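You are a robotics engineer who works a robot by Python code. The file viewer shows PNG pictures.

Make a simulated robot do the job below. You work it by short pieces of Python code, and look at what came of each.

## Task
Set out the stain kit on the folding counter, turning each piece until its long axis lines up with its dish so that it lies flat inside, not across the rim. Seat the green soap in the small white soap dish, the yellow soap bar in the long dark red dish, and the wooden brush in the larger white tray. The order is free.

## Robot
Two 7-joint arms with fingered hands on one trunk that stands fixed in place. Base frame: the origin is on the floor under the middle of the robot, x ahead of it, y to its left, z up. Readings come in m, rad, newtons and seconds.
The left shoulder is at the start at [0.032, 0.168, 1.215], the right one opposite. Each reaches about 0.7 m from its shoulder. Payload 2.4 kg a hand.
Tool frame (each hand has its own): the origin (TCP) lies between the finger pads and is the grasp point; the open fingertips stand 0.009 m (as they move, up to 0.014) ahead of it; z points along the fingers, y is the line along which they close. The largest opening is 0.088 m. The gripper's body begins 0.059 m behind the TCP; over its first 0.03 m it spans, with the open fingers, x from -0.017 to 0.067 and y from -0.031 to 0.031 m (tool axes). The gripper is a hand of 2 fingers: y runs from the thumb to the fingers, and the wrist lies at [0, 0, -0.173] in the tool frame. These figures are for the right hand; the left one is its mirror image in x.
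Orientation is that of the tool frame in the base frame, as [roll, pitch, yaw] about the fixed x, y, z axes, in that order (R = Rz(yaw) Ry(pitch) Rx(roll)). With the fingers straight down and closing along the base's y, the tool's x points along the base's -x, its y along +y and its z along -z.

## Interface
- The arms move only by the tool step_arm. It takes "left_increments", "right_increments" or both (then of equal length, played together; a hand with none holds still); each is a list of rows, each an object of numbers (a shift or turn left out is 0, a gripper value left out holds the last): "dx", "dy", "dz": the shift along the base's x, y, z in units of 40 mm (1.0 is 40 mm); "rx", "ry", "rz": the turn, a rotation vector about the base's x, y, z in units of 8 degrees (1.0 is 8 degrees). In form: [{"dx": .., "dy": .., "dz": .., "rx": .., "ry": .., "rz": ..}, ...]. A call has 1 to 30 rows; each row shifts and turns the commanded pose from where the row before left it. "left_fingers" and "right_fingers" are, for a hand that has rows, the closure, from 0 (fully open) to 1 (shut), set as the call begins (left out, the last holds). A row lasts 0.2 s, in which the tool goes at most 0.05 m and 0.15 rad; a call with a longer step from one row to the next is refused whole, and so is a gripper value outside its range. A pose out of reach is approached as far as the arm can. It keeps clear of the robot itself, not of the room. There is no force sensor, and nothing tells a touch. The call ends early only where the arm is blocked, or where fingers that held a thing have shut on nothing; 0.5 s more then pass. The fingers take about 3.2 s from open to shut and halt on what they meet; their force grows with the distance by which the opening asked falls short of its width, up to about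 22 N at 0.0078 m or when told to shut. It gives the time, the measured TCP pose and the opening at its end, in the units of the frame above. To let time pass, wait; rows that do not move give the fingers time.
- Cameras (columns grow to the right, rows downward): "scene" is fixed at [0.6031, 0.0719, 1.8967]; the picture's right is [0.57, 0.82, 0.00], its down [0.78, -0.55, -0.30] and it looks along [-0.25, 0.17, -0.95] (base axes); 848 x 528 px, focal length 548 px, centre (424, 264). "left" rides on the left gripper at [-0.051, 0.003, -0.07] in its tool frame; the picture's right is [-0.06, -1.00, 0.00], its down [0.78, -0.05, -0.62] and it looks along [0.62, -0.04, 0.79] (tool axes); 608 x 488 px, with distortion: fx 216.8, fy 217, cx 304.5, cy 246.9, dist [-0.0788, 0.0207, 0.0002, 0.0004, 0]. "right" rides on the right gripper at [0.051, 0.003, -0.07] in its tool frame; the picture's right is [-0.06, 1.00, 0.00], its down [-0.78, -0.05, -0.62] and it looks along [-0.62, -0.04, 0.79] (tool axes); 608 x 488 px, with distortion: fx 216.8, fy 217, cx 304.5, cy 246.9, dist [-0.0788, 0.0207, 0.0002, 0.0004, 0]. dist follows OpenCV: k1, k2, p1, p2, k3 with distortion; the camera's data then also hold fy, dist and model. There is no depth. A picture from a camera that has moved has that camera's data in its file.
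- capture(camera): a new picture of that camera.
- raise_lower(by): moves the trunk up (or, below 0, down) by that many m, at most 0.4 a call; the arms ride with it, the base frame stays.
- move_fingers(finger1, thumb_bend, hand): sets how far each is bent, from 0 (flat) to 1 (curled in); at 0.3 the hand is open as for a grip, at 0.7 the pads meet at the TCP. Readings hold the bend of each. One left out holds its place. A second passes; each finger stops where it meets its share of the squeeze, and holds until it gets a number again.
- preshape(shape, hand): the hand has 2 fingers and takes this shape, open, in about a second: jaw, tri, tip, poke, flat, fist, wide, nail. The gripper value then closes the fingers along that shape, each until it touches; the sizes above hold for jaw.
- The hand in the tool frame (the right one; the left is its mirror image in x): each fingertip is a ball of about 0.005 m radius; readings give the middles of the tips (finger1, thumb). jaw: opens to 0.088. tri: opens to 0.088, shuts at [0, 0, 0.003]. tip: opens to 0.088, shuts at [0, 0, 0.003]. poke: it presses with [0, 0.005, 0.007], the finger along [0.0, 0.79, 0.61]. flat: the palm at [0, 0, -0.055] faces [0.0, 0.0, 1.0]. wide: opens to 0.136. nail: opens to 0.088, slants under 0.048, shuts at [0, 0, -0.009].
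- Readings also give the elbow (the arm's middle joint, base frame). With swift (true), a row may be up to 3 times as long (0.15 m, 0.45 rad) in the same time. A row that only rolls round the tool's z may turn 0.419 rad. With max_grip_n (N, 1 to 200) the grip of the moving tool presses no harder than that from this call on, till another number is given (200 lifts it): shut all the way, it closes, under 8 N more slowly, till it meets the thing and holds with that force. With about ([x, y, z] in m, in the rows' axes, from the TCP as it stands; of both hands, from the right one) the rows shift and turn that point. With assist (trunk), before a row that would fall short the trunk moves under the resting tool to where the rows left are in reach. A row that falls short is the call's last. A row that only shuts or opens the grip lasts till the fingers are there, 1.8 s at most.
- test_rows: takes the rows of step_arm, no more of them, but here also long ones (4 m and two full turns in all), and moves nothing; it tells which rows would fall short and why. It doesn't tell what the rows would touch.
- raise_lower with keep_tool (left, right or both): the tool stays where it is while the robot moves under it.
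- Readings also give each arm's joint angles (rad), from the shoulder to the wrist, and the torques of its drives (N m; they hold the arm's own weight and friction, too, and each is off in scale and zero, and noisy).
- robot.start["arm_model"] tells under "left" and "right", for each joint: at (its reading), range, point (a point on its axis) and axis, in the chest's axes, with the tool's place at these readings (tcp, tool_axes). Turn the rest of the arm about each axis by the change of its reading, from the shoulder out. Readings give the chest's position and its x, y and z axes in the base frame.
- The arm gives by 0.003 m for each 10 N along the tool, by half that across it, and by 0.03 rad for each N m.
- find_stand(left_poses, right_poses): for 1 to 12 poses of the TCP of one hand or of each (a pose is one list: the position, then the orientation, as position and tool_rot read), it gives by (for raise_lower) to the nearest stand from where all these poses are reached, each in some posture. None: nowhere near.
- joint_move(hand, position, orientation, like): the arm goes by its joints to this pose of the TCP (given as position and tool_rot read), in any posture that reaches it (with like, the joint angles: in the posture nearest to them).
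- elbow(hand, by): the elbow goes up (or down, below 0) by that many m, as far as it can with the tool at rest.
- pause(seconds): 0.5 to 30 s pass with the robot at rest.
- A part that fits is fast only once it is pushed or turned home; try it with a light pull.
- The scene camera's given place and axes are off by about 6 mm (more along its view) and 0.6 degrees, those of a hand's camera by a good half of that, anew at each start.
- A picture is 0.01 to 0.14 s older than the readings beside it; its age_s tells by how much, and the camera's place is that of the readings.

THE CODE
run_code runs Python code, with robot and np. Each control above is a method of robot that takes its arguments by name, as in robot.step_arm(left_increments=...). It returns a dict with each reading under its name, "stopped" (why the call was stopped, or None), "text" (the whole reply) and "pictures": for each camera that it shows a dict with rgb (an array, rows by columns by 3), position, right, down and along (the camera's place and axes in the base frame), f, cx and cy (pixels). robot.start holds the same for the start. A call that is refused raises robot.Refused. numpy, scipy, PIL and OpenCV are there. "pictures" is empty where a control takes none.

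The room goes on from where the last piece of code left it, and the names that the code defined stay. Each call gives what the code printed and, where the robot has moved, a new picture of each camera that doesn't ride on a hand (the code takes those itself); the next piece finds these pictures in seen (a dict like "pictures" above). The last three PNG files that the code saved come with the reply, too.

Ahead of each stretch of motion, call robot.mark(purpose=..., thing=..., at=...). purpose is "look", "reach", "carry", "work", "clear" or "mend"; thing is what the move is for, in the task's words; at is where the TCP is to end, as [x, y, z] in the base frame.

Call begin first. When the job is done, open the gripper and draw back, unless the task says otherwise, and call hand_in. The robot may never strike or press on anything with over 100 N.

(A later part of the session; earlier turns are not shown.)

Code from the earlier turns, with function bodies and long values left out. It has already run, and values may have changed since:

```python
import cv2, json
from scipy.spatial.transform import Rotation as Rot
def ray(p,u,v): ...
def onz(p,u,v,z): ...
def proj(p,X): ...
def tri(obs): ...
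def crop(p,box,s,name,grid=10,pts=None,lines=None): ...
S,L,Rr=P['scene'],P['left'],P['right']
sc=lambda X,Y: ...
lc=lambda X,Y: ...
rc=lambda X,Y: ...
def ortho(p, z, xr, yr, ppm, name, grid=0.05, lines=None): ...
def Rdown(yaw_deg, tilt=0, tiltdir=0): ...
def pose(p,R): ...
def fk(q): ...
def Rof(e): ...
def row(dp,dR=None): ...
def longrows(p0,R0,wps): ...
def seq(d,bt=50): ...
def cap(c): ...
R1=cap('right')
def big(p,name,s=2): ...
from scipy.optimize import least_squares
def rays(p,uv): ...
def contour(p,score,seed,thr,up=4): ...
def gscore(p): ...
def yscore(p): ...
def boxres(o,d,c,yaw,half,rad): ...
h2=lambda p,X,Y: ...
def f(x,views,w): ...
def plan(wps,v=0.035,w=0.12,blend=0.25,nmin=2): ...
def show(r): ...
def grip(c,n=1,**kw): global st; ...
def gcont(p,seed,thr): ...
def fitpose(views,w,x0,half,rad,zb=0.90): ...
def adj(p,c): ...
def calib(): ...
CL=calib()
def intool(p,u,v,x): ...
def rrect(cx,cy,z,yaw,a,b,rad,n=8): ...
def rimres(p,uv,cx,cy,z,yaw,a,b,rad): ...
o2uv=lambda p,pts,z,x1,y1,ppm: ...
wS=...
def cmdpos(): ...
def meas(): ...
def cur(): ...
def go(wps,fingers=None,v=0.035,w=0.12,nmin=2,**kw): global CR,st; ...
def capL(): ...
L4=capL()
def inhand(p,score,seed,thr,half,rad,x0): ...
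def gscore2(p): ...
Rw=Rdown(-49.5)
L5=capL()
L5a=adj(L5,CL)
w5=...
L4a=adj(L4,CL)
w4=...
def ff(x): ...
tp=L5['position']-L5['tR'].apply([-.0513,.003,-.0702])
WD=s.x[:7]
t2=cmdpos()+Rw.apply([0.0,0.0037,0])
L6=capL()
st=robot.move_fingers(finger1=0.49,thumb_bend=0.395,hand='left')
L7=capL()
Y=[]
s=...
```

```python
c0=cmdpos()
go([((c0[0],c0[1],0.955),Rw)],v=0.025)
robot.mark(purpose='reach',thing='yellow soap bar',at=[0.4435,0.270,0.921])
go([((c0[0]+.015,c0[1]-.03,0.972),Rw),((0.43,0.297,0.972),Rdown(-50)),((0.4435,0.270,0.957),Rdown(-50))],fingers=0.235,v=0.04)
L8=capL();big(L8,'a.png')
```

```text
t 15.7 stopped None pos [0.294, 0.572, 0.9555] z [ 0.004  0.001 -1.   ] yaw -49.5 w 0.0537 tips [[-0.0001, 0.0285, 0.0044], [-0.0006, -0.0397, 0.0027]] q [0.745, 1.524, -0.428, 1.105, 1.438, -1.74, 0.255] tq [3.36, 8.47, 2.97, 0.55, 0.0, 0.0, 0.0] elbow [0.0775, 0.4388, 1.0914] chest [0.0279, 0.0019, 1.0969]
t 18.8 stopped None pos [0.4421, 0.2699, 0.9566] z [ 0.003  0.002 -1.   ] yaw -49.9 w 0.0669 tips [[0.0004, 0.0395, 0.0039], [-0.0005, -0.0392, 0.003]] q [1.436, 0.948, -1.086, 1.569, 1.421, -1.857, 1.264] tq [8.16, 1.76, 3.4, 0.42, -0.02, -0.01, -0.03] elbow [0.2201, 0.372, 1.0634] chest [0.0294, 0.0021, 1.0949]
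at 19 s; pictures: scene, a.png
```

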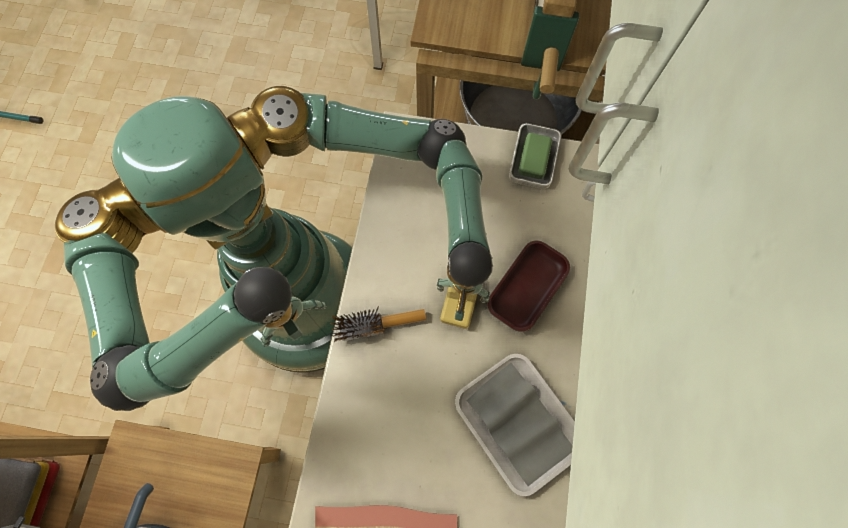

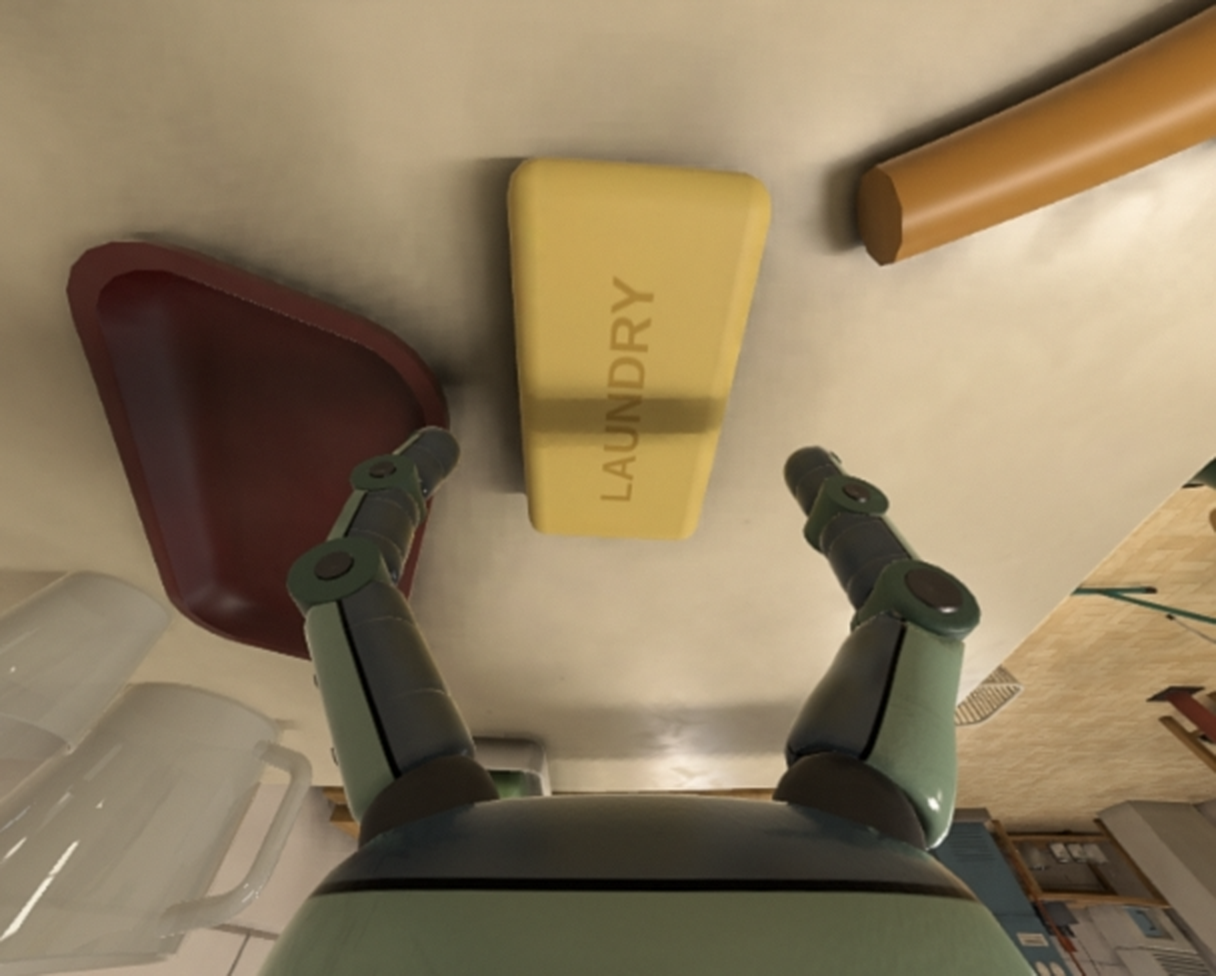

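```python
L8a=adj(L8,CL)
tpc=lambda p:p['position']-p['tR'].apply([-.0513,.003,-.0702])
print(tpc(L8).round(4),cmdpos().round(4))
sc_=yscore(L8a);print(sc_[120,300],sc_[120,410],sc_[170,252])
Y8=rays(L8a,contour(L8a,sc_,(300,120),.38))
def jacf(ff,h=1e-4): return lambda x: np.c_[[(ff(x+e)-ff(x-e))/(2*h) for e in np.eye(len(x))*h]].T
ff=lambda x:np.r_[f(x,[Y8],[1]),(x[4]-.049)*3]
s=least_squares(ff,[.442,.268,.93,-.87,.049,.027,.006],jac=jacf(ff),x_scale=[.001,.001,.001,.02,.001,.001,.001],loss='soft_l1',f_scale=.001)
print(s.x.round(4),np.degrees(s.x[3]),s.fun.std());YS=s.x
def rscore(p):
    a=cv2.GaussianBlur(p['rgb'].astype(np.float32),(0,0),0.6);return (a[...,0]-a[...,1])/(a[...,0]+10)
rS=contour(S,rscore(S),(528,285),.2);rR=contour(Rr,rscore(Rr),(515,192),.25)
r8=np.array([(68,285),(80,255),(115,241),(160,245),(260,280),(360,316),(410,350),(442,390),(449,420),(413,590),(300,659),(230,641),(185,615),(163,585),(130,480),(95,375)])/2-.5
ff=lambda x:np.r_[3*rimres(L8a,r8,*x[:7]),rimres(S,rS,x[0]+x[7],x[1]+x[8],*x[2:7]),rimres(Rr,rR,x[0]+x[9],x[1]+x[10],*x[2:7]),x[7:]*.2]
s=least_squares(ff,[.492,.385,.92,-1.26,.085,.05,.025,0,0,0,0],x_scale=.001,loss='soft_l1',f_scale=.001);print(s.x.round(4),np.degrees(s.x[3]),s.fun.std());RD=s.x[:7]
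Ry=Rot.from_euler('z',YS[3]);q=Ry.inv().apply(rrect(*RD,n=20)-[YS[0],YS[1],0]);print('dish gap',q[np.abs(q[:,0])<.012][:,:2].round(4))
print('cup',onz(L8a,82,305,.901),onz(L8a,45,287,.901),'jug',onz(L8a,80,342,.901),onz(L8a,135,362,.901))
crop(L8a,(20,60,460,350),3,'a.png',lines=[rrect(*RD)])
```

```text
[0.443  0.2691 0.9561] [0.4439 0.2698 0.9568]
0.44960058 0.17876045 0.2879449
[ 0.4437  0.2689  0.929  -0.8696  0.049   0.0273  0.0079] -49.82660419956422 0.0002681197016528077
[ 4.9290e-01  3.8620e-01  9.2210e-01 -1.2404e+00  8.6900e-02  4.7500e-02
  2.8800e-02  1.9000e-03 -2.3000e-03 -4.1000e-03 -1.0000e-03] -71.06761762700377 0.0006827337079359712
dish gap [[-0.0117  0.046 ]
 [-0.0093  0.046 ]
 [-0.0069  0.0462]
 [-0.0046  0.0466]
 [-0.0023  0.0472]
 [-0.      0.048 ]
 [ 0.0022  0.049 ]
 [ 0.0043  0.0501]
 [ 0.0063  0.0514]
 [ 0.0081  0.0529]
 [ 0.0099  0.0545]
 [ 0.0115  0.0562]]
cup [0.52455879 0.51994119 0.901     ] [0.55652917 0.51253726 0.901     ] jug [0.51219275 0.61559058 0.901     ] [0.44249966 0.62306109 0.901     ]
at 19 s; pictures: scene, a.png
```

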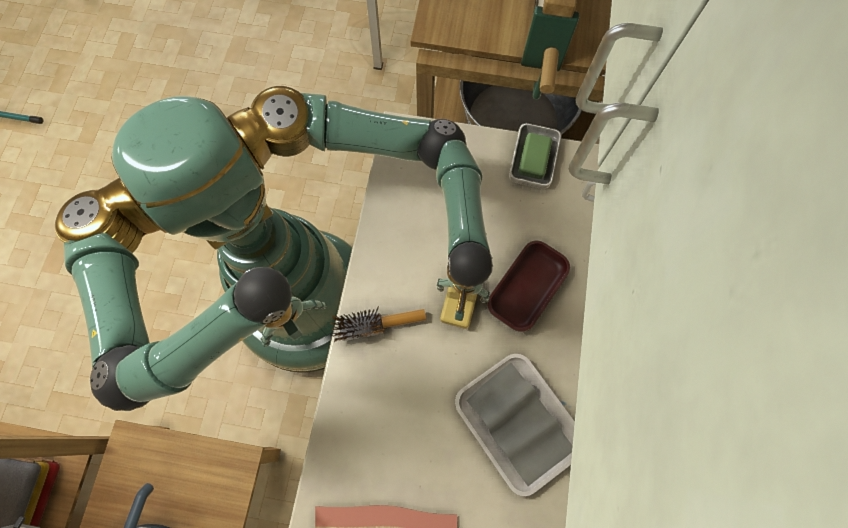

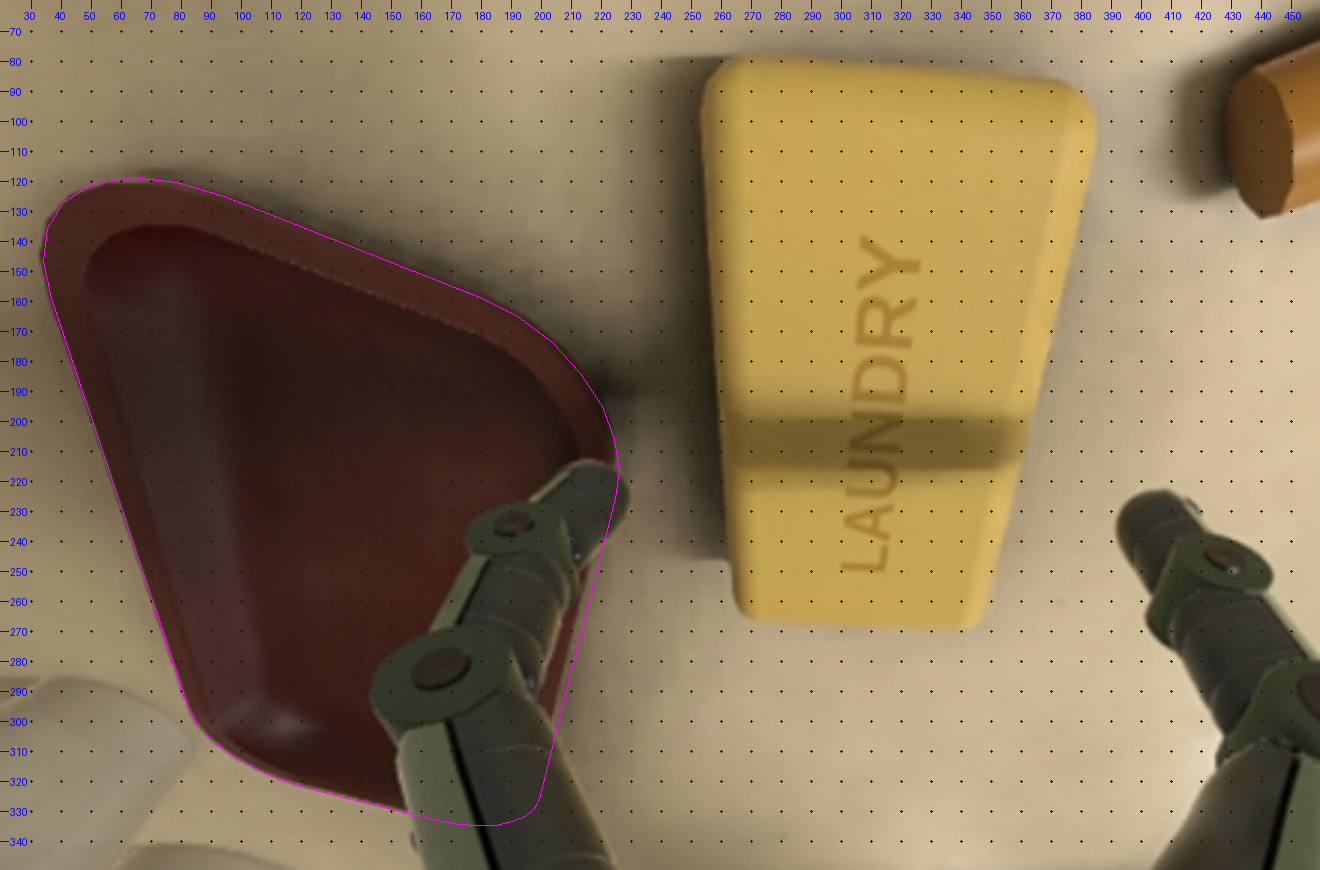

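```python
Ry=Rdown(-49.9);t=np.array([0.4437,0.2689,0.921])+Ry.apply([0,-0.001,0])
robot.mark(purpose='reach',thing='yellow soap bar',at=list(t))
go([((t[0],t[1],0.942),Ry),(t,Ry)],v=0.02)
grip(1.0,max_grip_n=15)
L9=capL();big(L9,'a.png');YH=[.049,.0273,.014]
print(st['left_bend'],inhand(L9,yscore,(310,130),.38,YH,.0079,[0,0,.007,0,0,0]))
```

```text
t 20.0 stopped None pos [0.4436, 0.2686, 0.9216] z [ 0.003  0.002 -1.   ] yaw -49.9 w 0.0669 tips [[0.0004, 0.0395, 0.0039], [-0.0005, -0.0392, 0.003]] q [1.354, 0.956, -1.101, 1.58, 1.381, -1.773, 1.26] tq [8.75, 1.53, 3.44, 0.45, -0.08, 0.05, -0.05] elbow [0.2174, 0.3755, 1.0483] chest [0.0294, 0.0021, 1.0949]
t 21.7 stopped None pos [0.4439, 0.2685, 0.9215] z [ 0.003  0.004 -1.   ] yaw -49.9 w 0.0473 tips [[-0.0003, 0.0278, 0.0027], [0.0004, -0.0318, 0.0031]] q [1.356, 0.955, -1.101, 1.578, 1.381, -1.773, 1.258] tq [8.65, 1.88, 3.61, 0.49, -0.04, 0.04, -0.02] elbow [0.2177, 0.372, 1.0516] chest [0.0295, 0.002, 1.0948]
[0.5, 0.47] (array([ 0.0004, -0.0013,  0.006 ]), array([-0.6, -0.4, -0.1]), np.float64(0.00013))
at 22 s; pictures: scene, a.png
```

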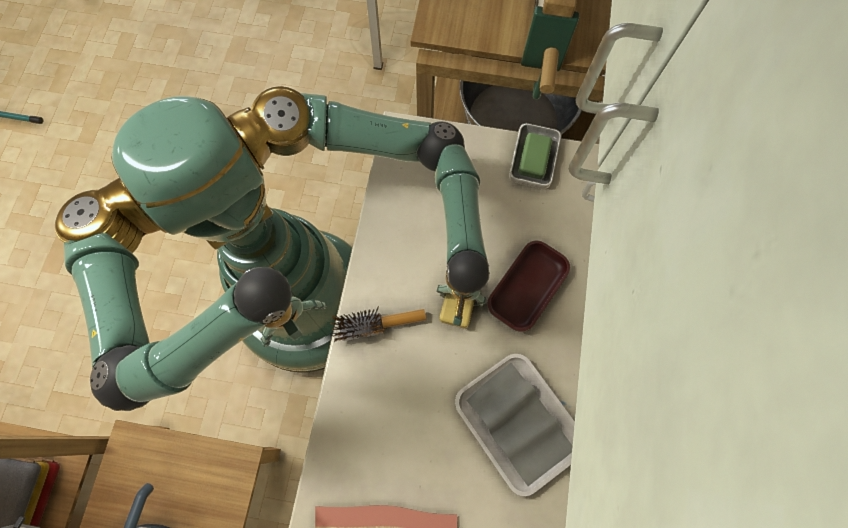

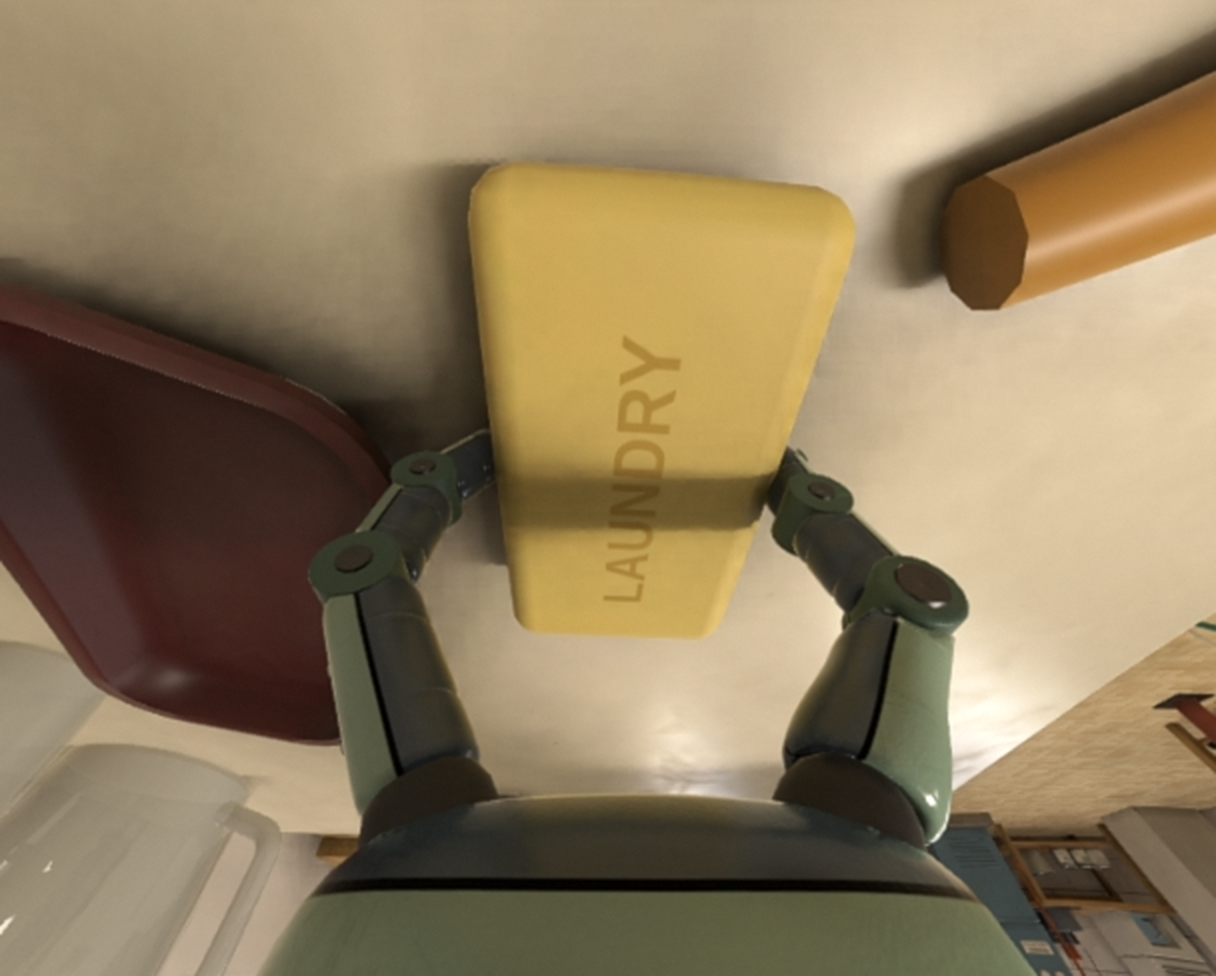

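```python
Rd=Rdown(-71.1);t=np.array([RD[0],RD[1],0])+Rd.apply([0,0.0013,0])
robot.mark(purpose='carry',thing='yellow soap bar',at=[t[0],t[1],0.924])
c0=cmdpos()
go([((c0[0],c0[1],0.950),Ry),((c0[0]+.005,c0[1]+.012,0.962),Rdown(-52)),((t[0]-.004,t[1]-.01,0.962),Rdown(-69.5)),((t[0],t[1],0.953),Rd)],v=0.03)
L10=capL()
print(st['left_bend'],inhand(L10,yscore,(310,130),.38,YH,.0079,[0,0,.007,0,0,0]))
crop(adj(L10,CL),(130,0,520,350),3,'a.png',lines=[rrect(*RD)])
```

```text
t 24.0 stopped None pos [0.4942, 0.3863, 0.9534] z [ 0.002  0.005 -1.   ] yaw -71.2 w 0.0471 tips [[-0.0003, 0.0278, 0.0027], [0.0004, -0.0318, 0.0031]] q [1.555, 0.838, -1.115, 0.866, 1.262, -1.789, 0.304] tq [9.66, 1.55, 3.05, 1.02, 0.06, 0.0, 0.02] elbow [0.2427, 0.3521, 1.0834] chest [0.0298, 0.0024, 1.0948]
[0.49, 0.48] (array([-0.0003, -0.0015,  0.0062]), array([-0.8,  0.3, -0.2]), np.float64(0.00015))
at 24 s; pictures: scene, a.png
```

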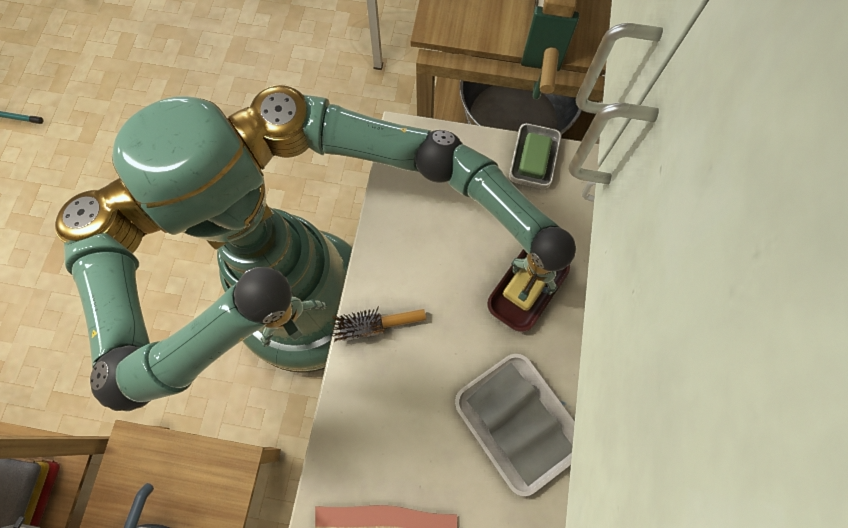

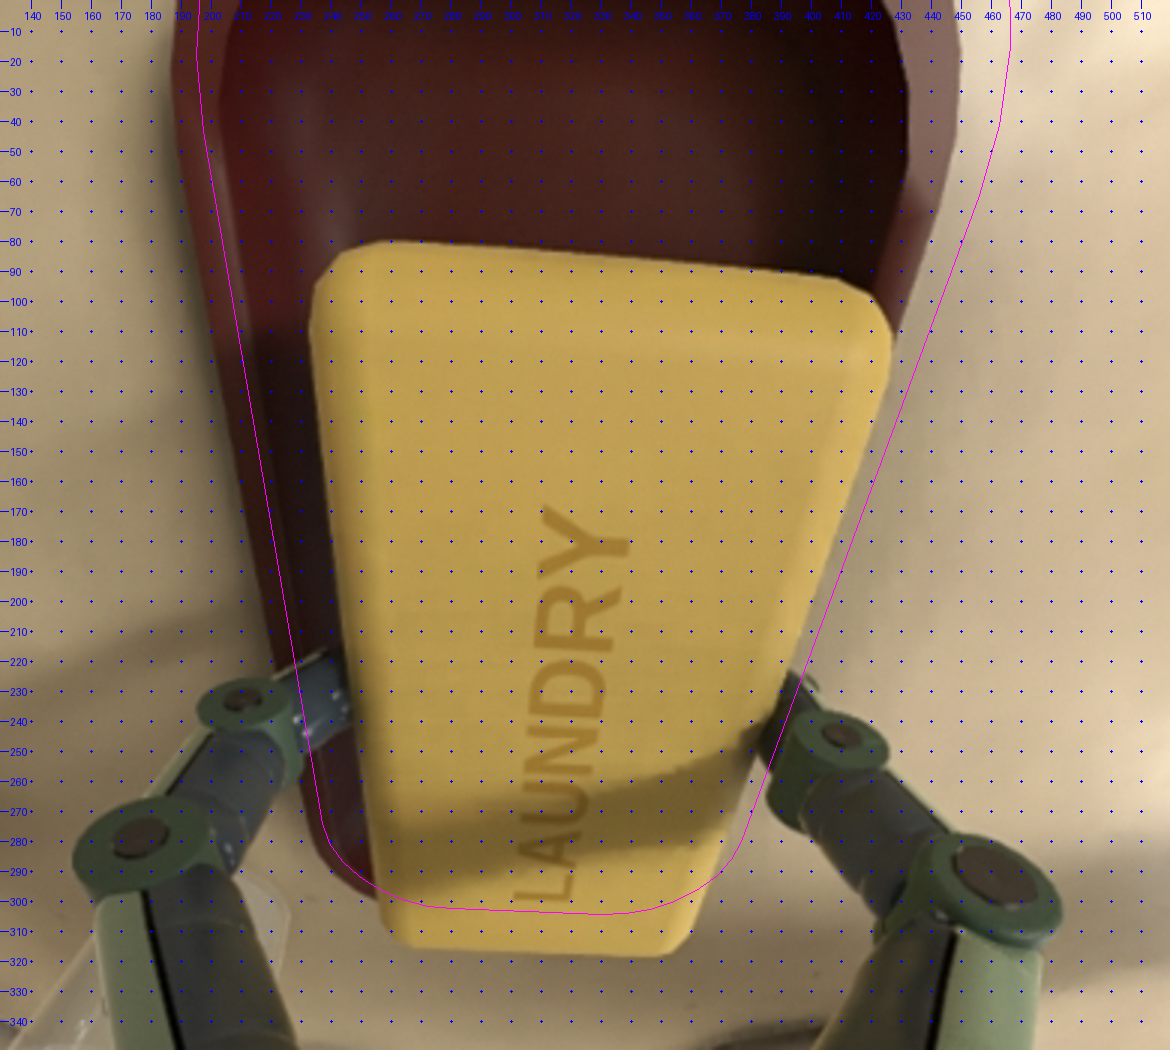

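```python
L10a=adj(L10,CL)
r10=np.array([(187,20),(189,50),(198,100),(207.5,150),(217,200),(233,278),(241,291),(254,299),(449.5,15),(448,45),(442,70),(430,102)])
ff=lambda x:np.r_[rimres(L10a,r10,x[0],x[1],x[2],x[3],RD[4],x[4],RD[6]),(x[2]-RD[2])*.5,(x[4]-RD[5])*1]
s=least_squares(ff,[RD[0],RD[1],RD[2],RD[3],RD[5]],x_scale=.001);print(s.x.round(4),np.degrees(s.x[3]),s.fun.std())
e=L10['tR'].inv().apply(s.x[:3]-tpc(L10));print(e)
assert abs(e[1])<.008 and abs(np.degrees(s.x[3])+71)<3
t2=cmdpos()+Rd.apply([0,e[1]+0.0015,0])
robot.mark(purpose='carry',thing='yellow soap bar',at=[t2[0],t2[1],0.9245])
go([((t2[0],t2[1],0.943),Rd),((t2[0],t2[1],0.9245),Rd)],v=0.012)
L11=capL()
print(st['left_bend'],inhand(L11,yscore,(310,130),.38,YH,.0079,[0,0,.007,0,0,0]))
crop(adj(L11,CL),(130,0,520,350),3,'a.png')
```

```text
[ 0.4959  0.39    0.9218 -1.2413  0.0471] -71.12328513869431 0.0002157567865288918
[0.00156797 0.00179764 0.03167307]
t 25.3 stopped None pos [0.4973, 0.3872, 0.9254] z [ 0.     0.004 -1.   ] yaw -71.1 w 0.0471 tips [[-0.0003, 0.0278, 0.0027], [0.0004, -0.0318, 0.0031]] q [1.494, 0.826, -1.112, 0.841, 1.255, -1.724, 0.293] tq [9.21, 1.93, 2.82, 1.1, 0.06, 0.13, -0.04] elbow [0.248, 0.3483, 1.069] chest [0.0297, 0.0022, 1.0949]
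[0.49, 0.48] (array([-0.0003, -0.002 , -0.0039]), array([ -1.3, -11.4,  -2.4]), np.float64(0.00097))
at 25 s; pictures: scene, a.png
```

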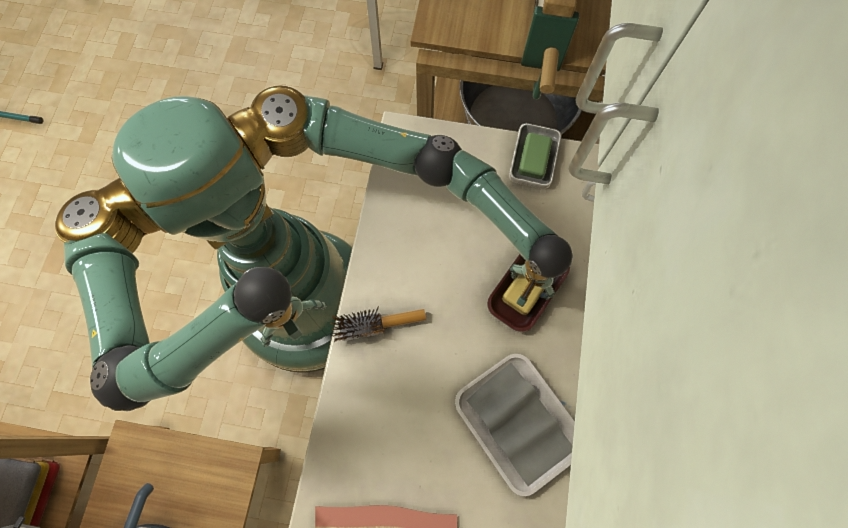

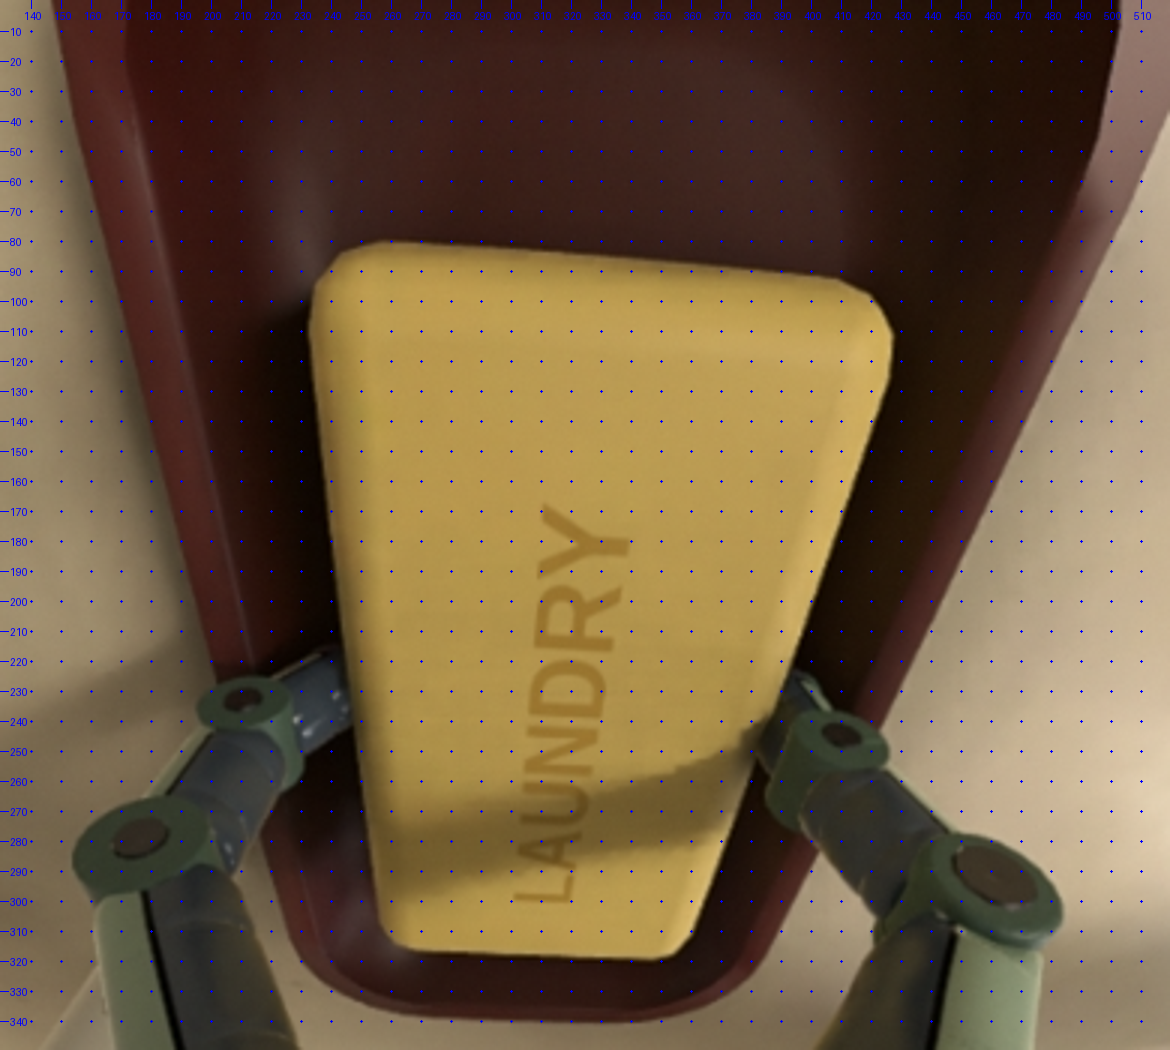

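```python
robot.mark(purpose='clear',thing='yellow soap bar',at=[t2[0],t2[1],0.96])
st=robot.move_fingers(finger1=0.445,thumb_bend=0.42,hand='left');show(st)
L12=capL();crop(L12,(130,0,520,350),3,'a.png')
S3=cap('scene');R3=cap('right')
L9a=adj(L9,CL)
print('end face',tri([h2(L8a,881,214),h2(L9a,986,242),(S,424.3,313.7),(Rr,421.5,162.5),h2(R1,928,384)]))
def cylres(p,uv,a,u,r):
    o,d=rays(p,uv);n=np.cross(d,u);n/=np.linalg.norm(n,axis=1)[:,None];return np.abs(n@(a-o))-r
E=[(L8a,np.array([(880,163),(1040,90),(1200,15),(890,263),(1050,201),(1200,144)])/2-.5,1),(L9a,np.array([(990,173),(1100,123),(1210,72),(1010,306),(1110,270),(1210,236)])/2-.5,1),
(S,np.array([(383,316.3),(423,308.6),(385,327.3),(425,318.7)]),.4),(Rr,np.array([(390,138.3),(423,155.5),(383,152.5),(417,168)]),.2)]
def ff(x):
    u=np.array([np.cos(x[2]),np.sin(x[2]),x[3]]);a=np.array([x[0],0.17,x[1]])
    return np.r_[np.concatenate([w*cylres(p,uv,a,u,x[4]) for p,uv,w in E]),x[3]*.02]
s=least_squares(ff,[.415,.912,np.radians(-114),0,.0095],x_scale=.001);print(s.x.round(4),np.degrees(s.x[2]),s.fun.round(4))
ortho(S3,0.912,(0.32,0.48),(0.02,0.22),5000,'b.png',grid=0.02)
crop(R3,(320,105,480,215),8,'c.png')
print('head corner',onz(adj(L,CL),503,31,.901),onz(adj(L,CL),475,2,.901))
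```

```text
t 26.6 stopped None pos [0.4968, 0.3872, 0.9249] z [ 0.     0.004 -1.   ] yaw -71.1 w 0.0562 tips [[-0.0003, 0.0349, 0.003], [0.0005, -0.0362, 0.0035]] q [1.494, 0.827, -1.112, 0.841, 1.255, -1.724, 0.291] tq [8.92, 1.69, 2.53, 0.83, -0.03, 0.25, -0.01] elbow [0.2448, 0.3481, 1.0722] chest [0.0294, 0.0021, 1.0948]
end face (array([0.4267, 0.1991, 0.912 ]), [0.0022, 0.0012, 0.003, 0.0018, 0.0033])
[ 0.416   0.9147 -1.9918 -0.0106  0.0103] -114.12178160448201 [ 0.0005  0.0009 -0.0001 -0.0004 -0.0007  0.0002 -0.0005 -0.0002 -0.0002
  0.0002  0.0001  0.0004 -0.0003 -0.0002  0.0001 -0.0005  0.0011  0.0008
 -0.0007 -0.0007 -0.0002]
head corner [0.3481725  0.06339041 0.901     ] [0.36584638 0.10580591 0.901     ]
at 27 s; pictures: scene, a.png, b.png, c.png
```

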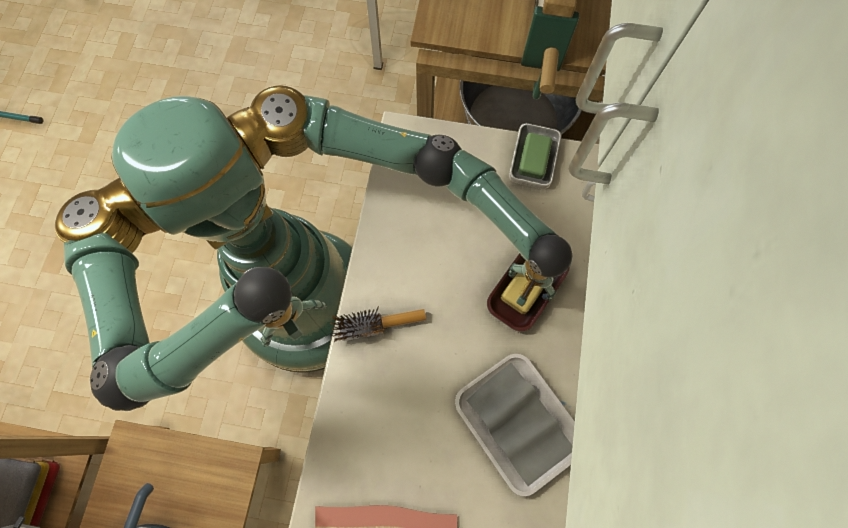

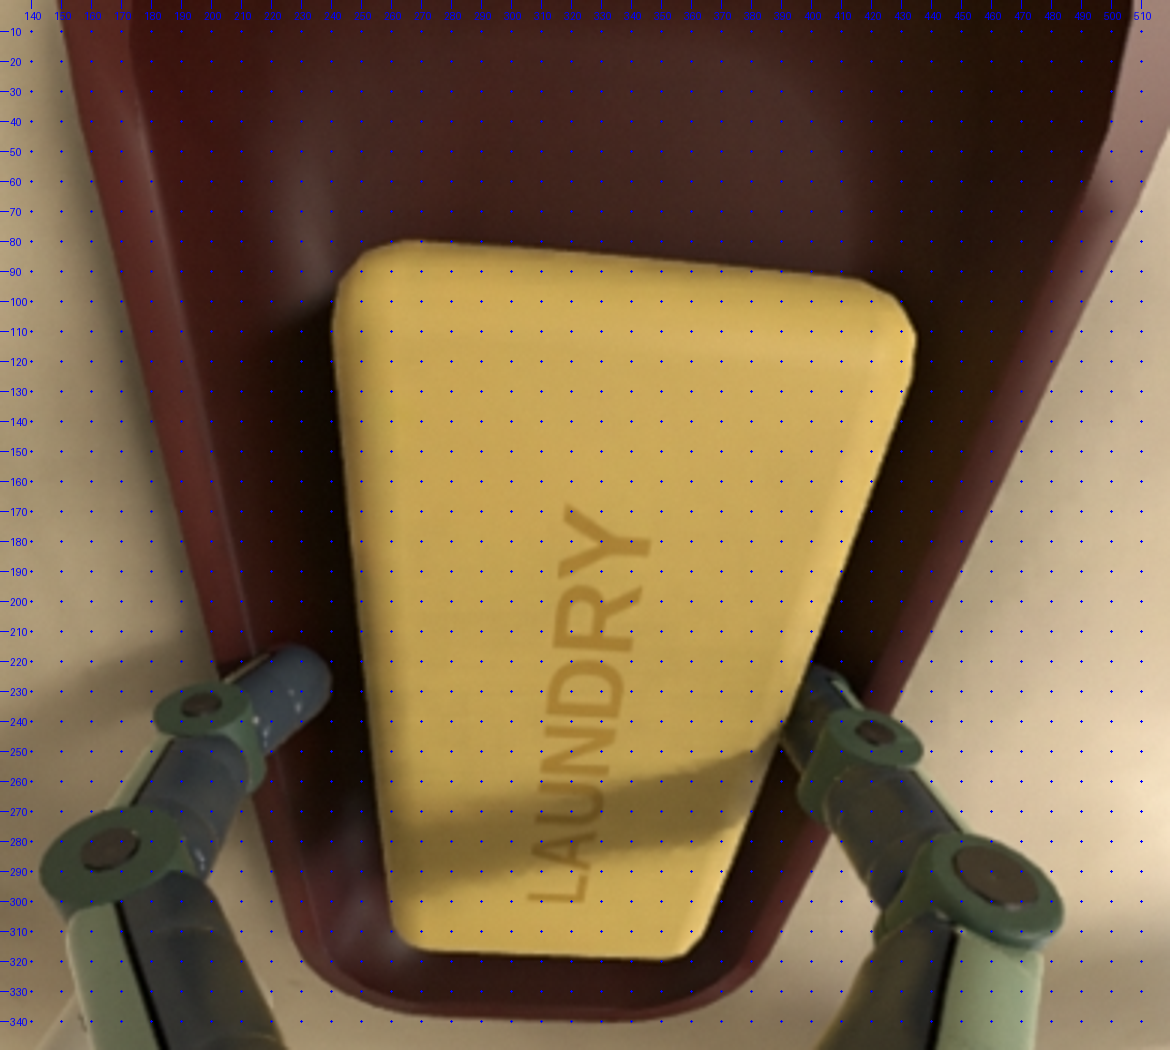

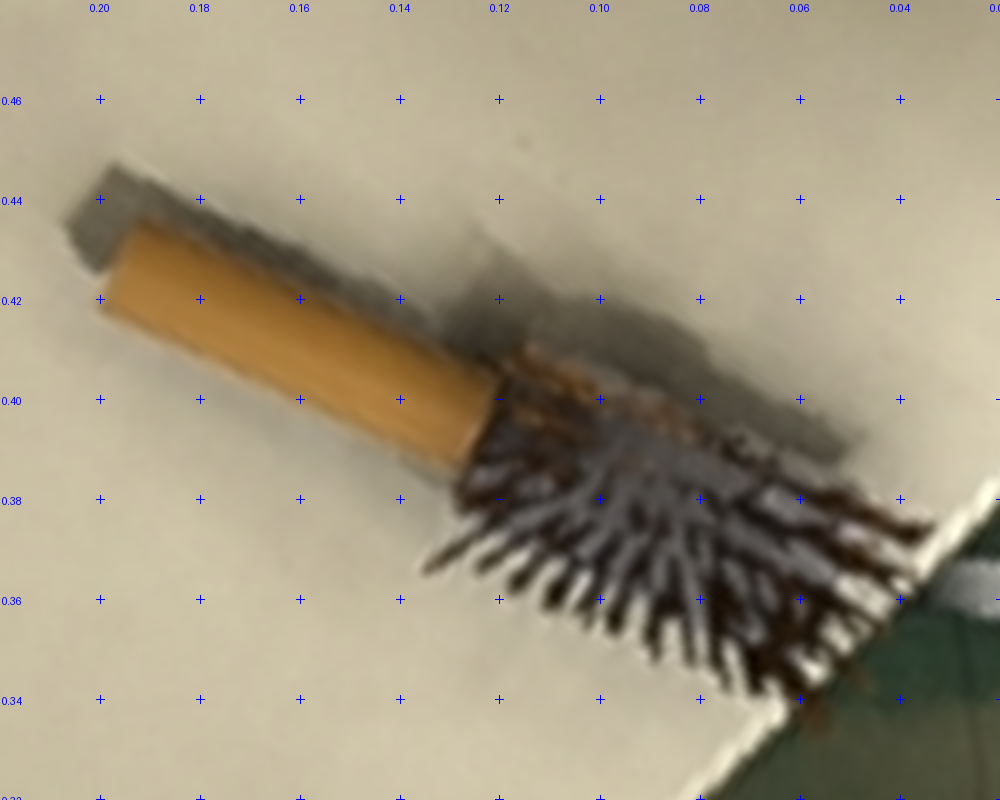

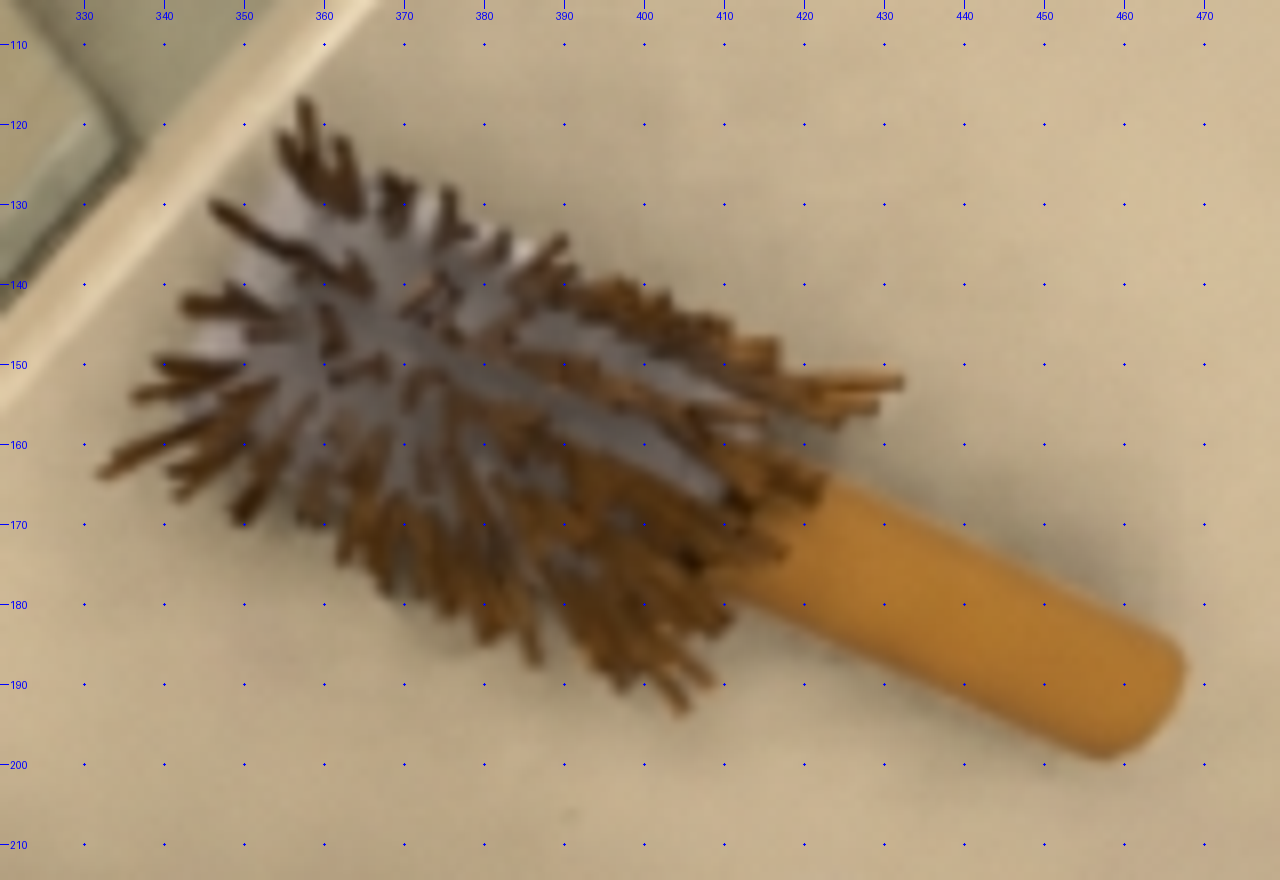

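```python
c0=cmdpos()+Rd.apply([0,-0.0015,0])
go([((c0[0],c0[1],0.930),Rd),((c0[0],c0[1],0.955),Rd)],v=0.02)
Rb=Rdown(-114,45,-114);ub=np.array([np.cos(np.radians(-114)),np.sin(np.radians(-114)),0])
gb=np.array([0.4025,0.1416,0.9125])
robot.mark(purpose='reach',thing='wooden brush',at=list(gb))
go([((c0[0]-.01,c0[1]-.025,0.972),Rdown(-76,5,-76)),(gb-0.045*ub+[0,0,.055],Rdown(-110,41,-110)),(gb-0.02*ub+[0,0,.035],Rb)],fingers=0.48,v=0.04)
L13=capL();big(L13,'a.png')
```

```text
t 27.6 stopped None pos [0.4963, 0.3873, 0.9551] z [ 0.     0.004 -1.   ] yaw -71.1 w 0.0552 tips [[0.0002, 0.0332, 0.004], [0.0004, -0.0374, 0.0031]] q [1.557, 0.826, -1.101, 0.841, 1.244, -1.794, 0.29] tq [9.96, 0.47, 2.51, 0.53, -0.05, -0.03, -0.08] elbow [0.2455, 0.3494, 1.0814] chest [0.0296, 0.0022, 1.0948]
t 30.9 stopped None pos [0.4097, 0.1606, 0.9475] z [-0.287 -0.644 -0.709] yaw -114.0 w 0.0452 tips [[0.0006, 0.0272, 0.0037], [-0.0002, -0.0279, 0.0025]] q [1.185, 0.846, -0.887, 1.466, 2.004, -1.719, 0.209] tq [8.83, 2.03, 3.36, 0.67, 0.17, 0.01, -0.03] elbow [0.2271, 0.3558, 1.0163] chest [0.0294, 0.0017, 1.096]
at 31 s; pictures: scene, a.png
```

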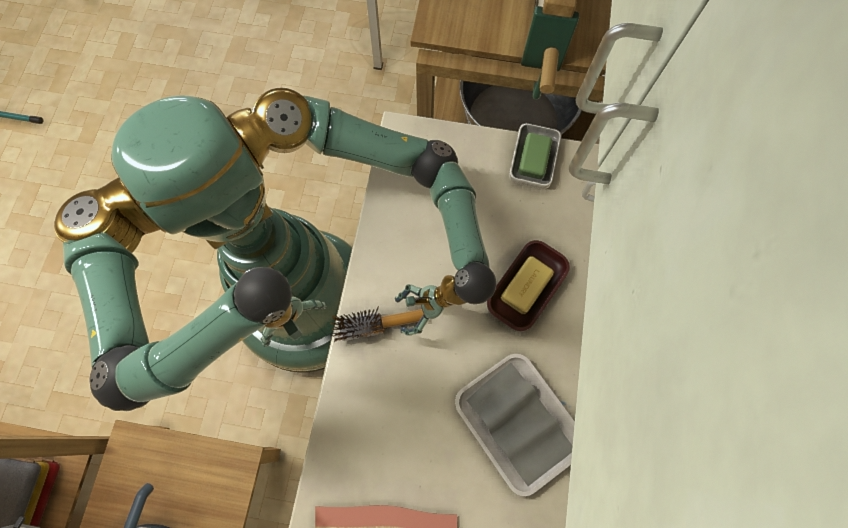

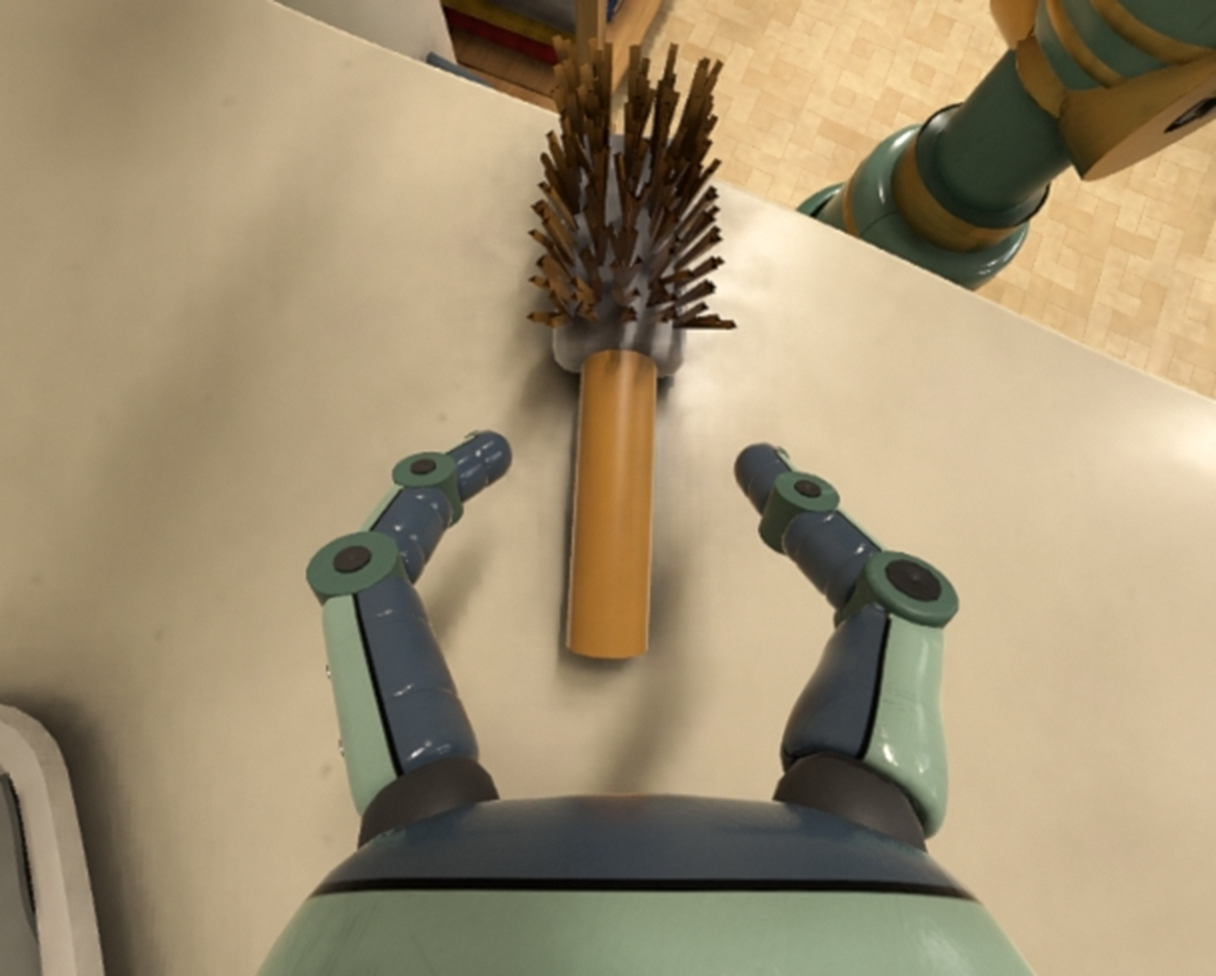

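```python
L13a=adj(L13,CL)
e13=np.array([(582,372),(575,500),(567.5,640),(656,372),(652,500),(647.5,640)])/2-.5
def ff(x):
    u=np.array([np.cos(x[2]),np.sin(x[2]),x[3]]);a=np.array([x[0],0.17,x[1]])
    return np.r_[np.concatenate([w*cylres(p,uv,a,u,x[4]) for p,uv,w in E+[(L13a,e13,2)]]),x[3]*.02]
s=least_squares(ff,[.415,.912,np.radians(-114),0,.0095],x_scale=.001);print(s.x.round(4),np.degrees(s.x[2]),s.fun.round(4))
zt=s.x[1]+s.x[4]
J=onz(L13a,618/2-.5,350/2-.5,zt);En=onz(L13a,607/2-.5,658/2-.5,zt);print('junction',J,'end',En,np.linalg.norm(J-En))
print('head far',onz(L13a,617/2,134/2,.918),onz(L13a,617/2,134/2,.925),'head corners',onz(L13a,553/2,350/2,.912),onz(L13a,684/2,355/2,.912))
print(tpc(L13),cmdpos())
crop(L13a,(240,10,390,210),6,'a.png')
R4=cap('right');crop(R4,(300,60,608,260),4,'b.png')
```

```text
[ 0.4148  0.9116 -1.9922 -0.0144  0.0107] -114.14191845877487 [ 0.0006  0.001  -0.     -0.0009 -0.0011 -0.0001 -0.0007 -0.0003 -0.0004
  0.0003  0.0002  0.0005 -0.0006 -0.0006  0.0001 -0.0005  0.0008  0.0005
 -0.0005 -0.0005  0.0001 -0.      0.0001  0.0003  0.0001  0.0002 -0.0003]
junction [0.39577399 0.12501081 0.9223039 ] end [0.42776422 0.19793552 0.9223039 ] 0.07963282661497141
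head far [0.36823121 0.05681453 0.918     ] [0.3714942  0.06378072 0.925     ] head corners [0.41097094 0.11447914 0.912     ] [0.37544569 0.12932037 0.912     ]
[0.40927082 0.15951696 0.94775599] [0.4104038  0.16010597 0.94770845]
at 31 s; pictures: scene, a.png, b.png
```

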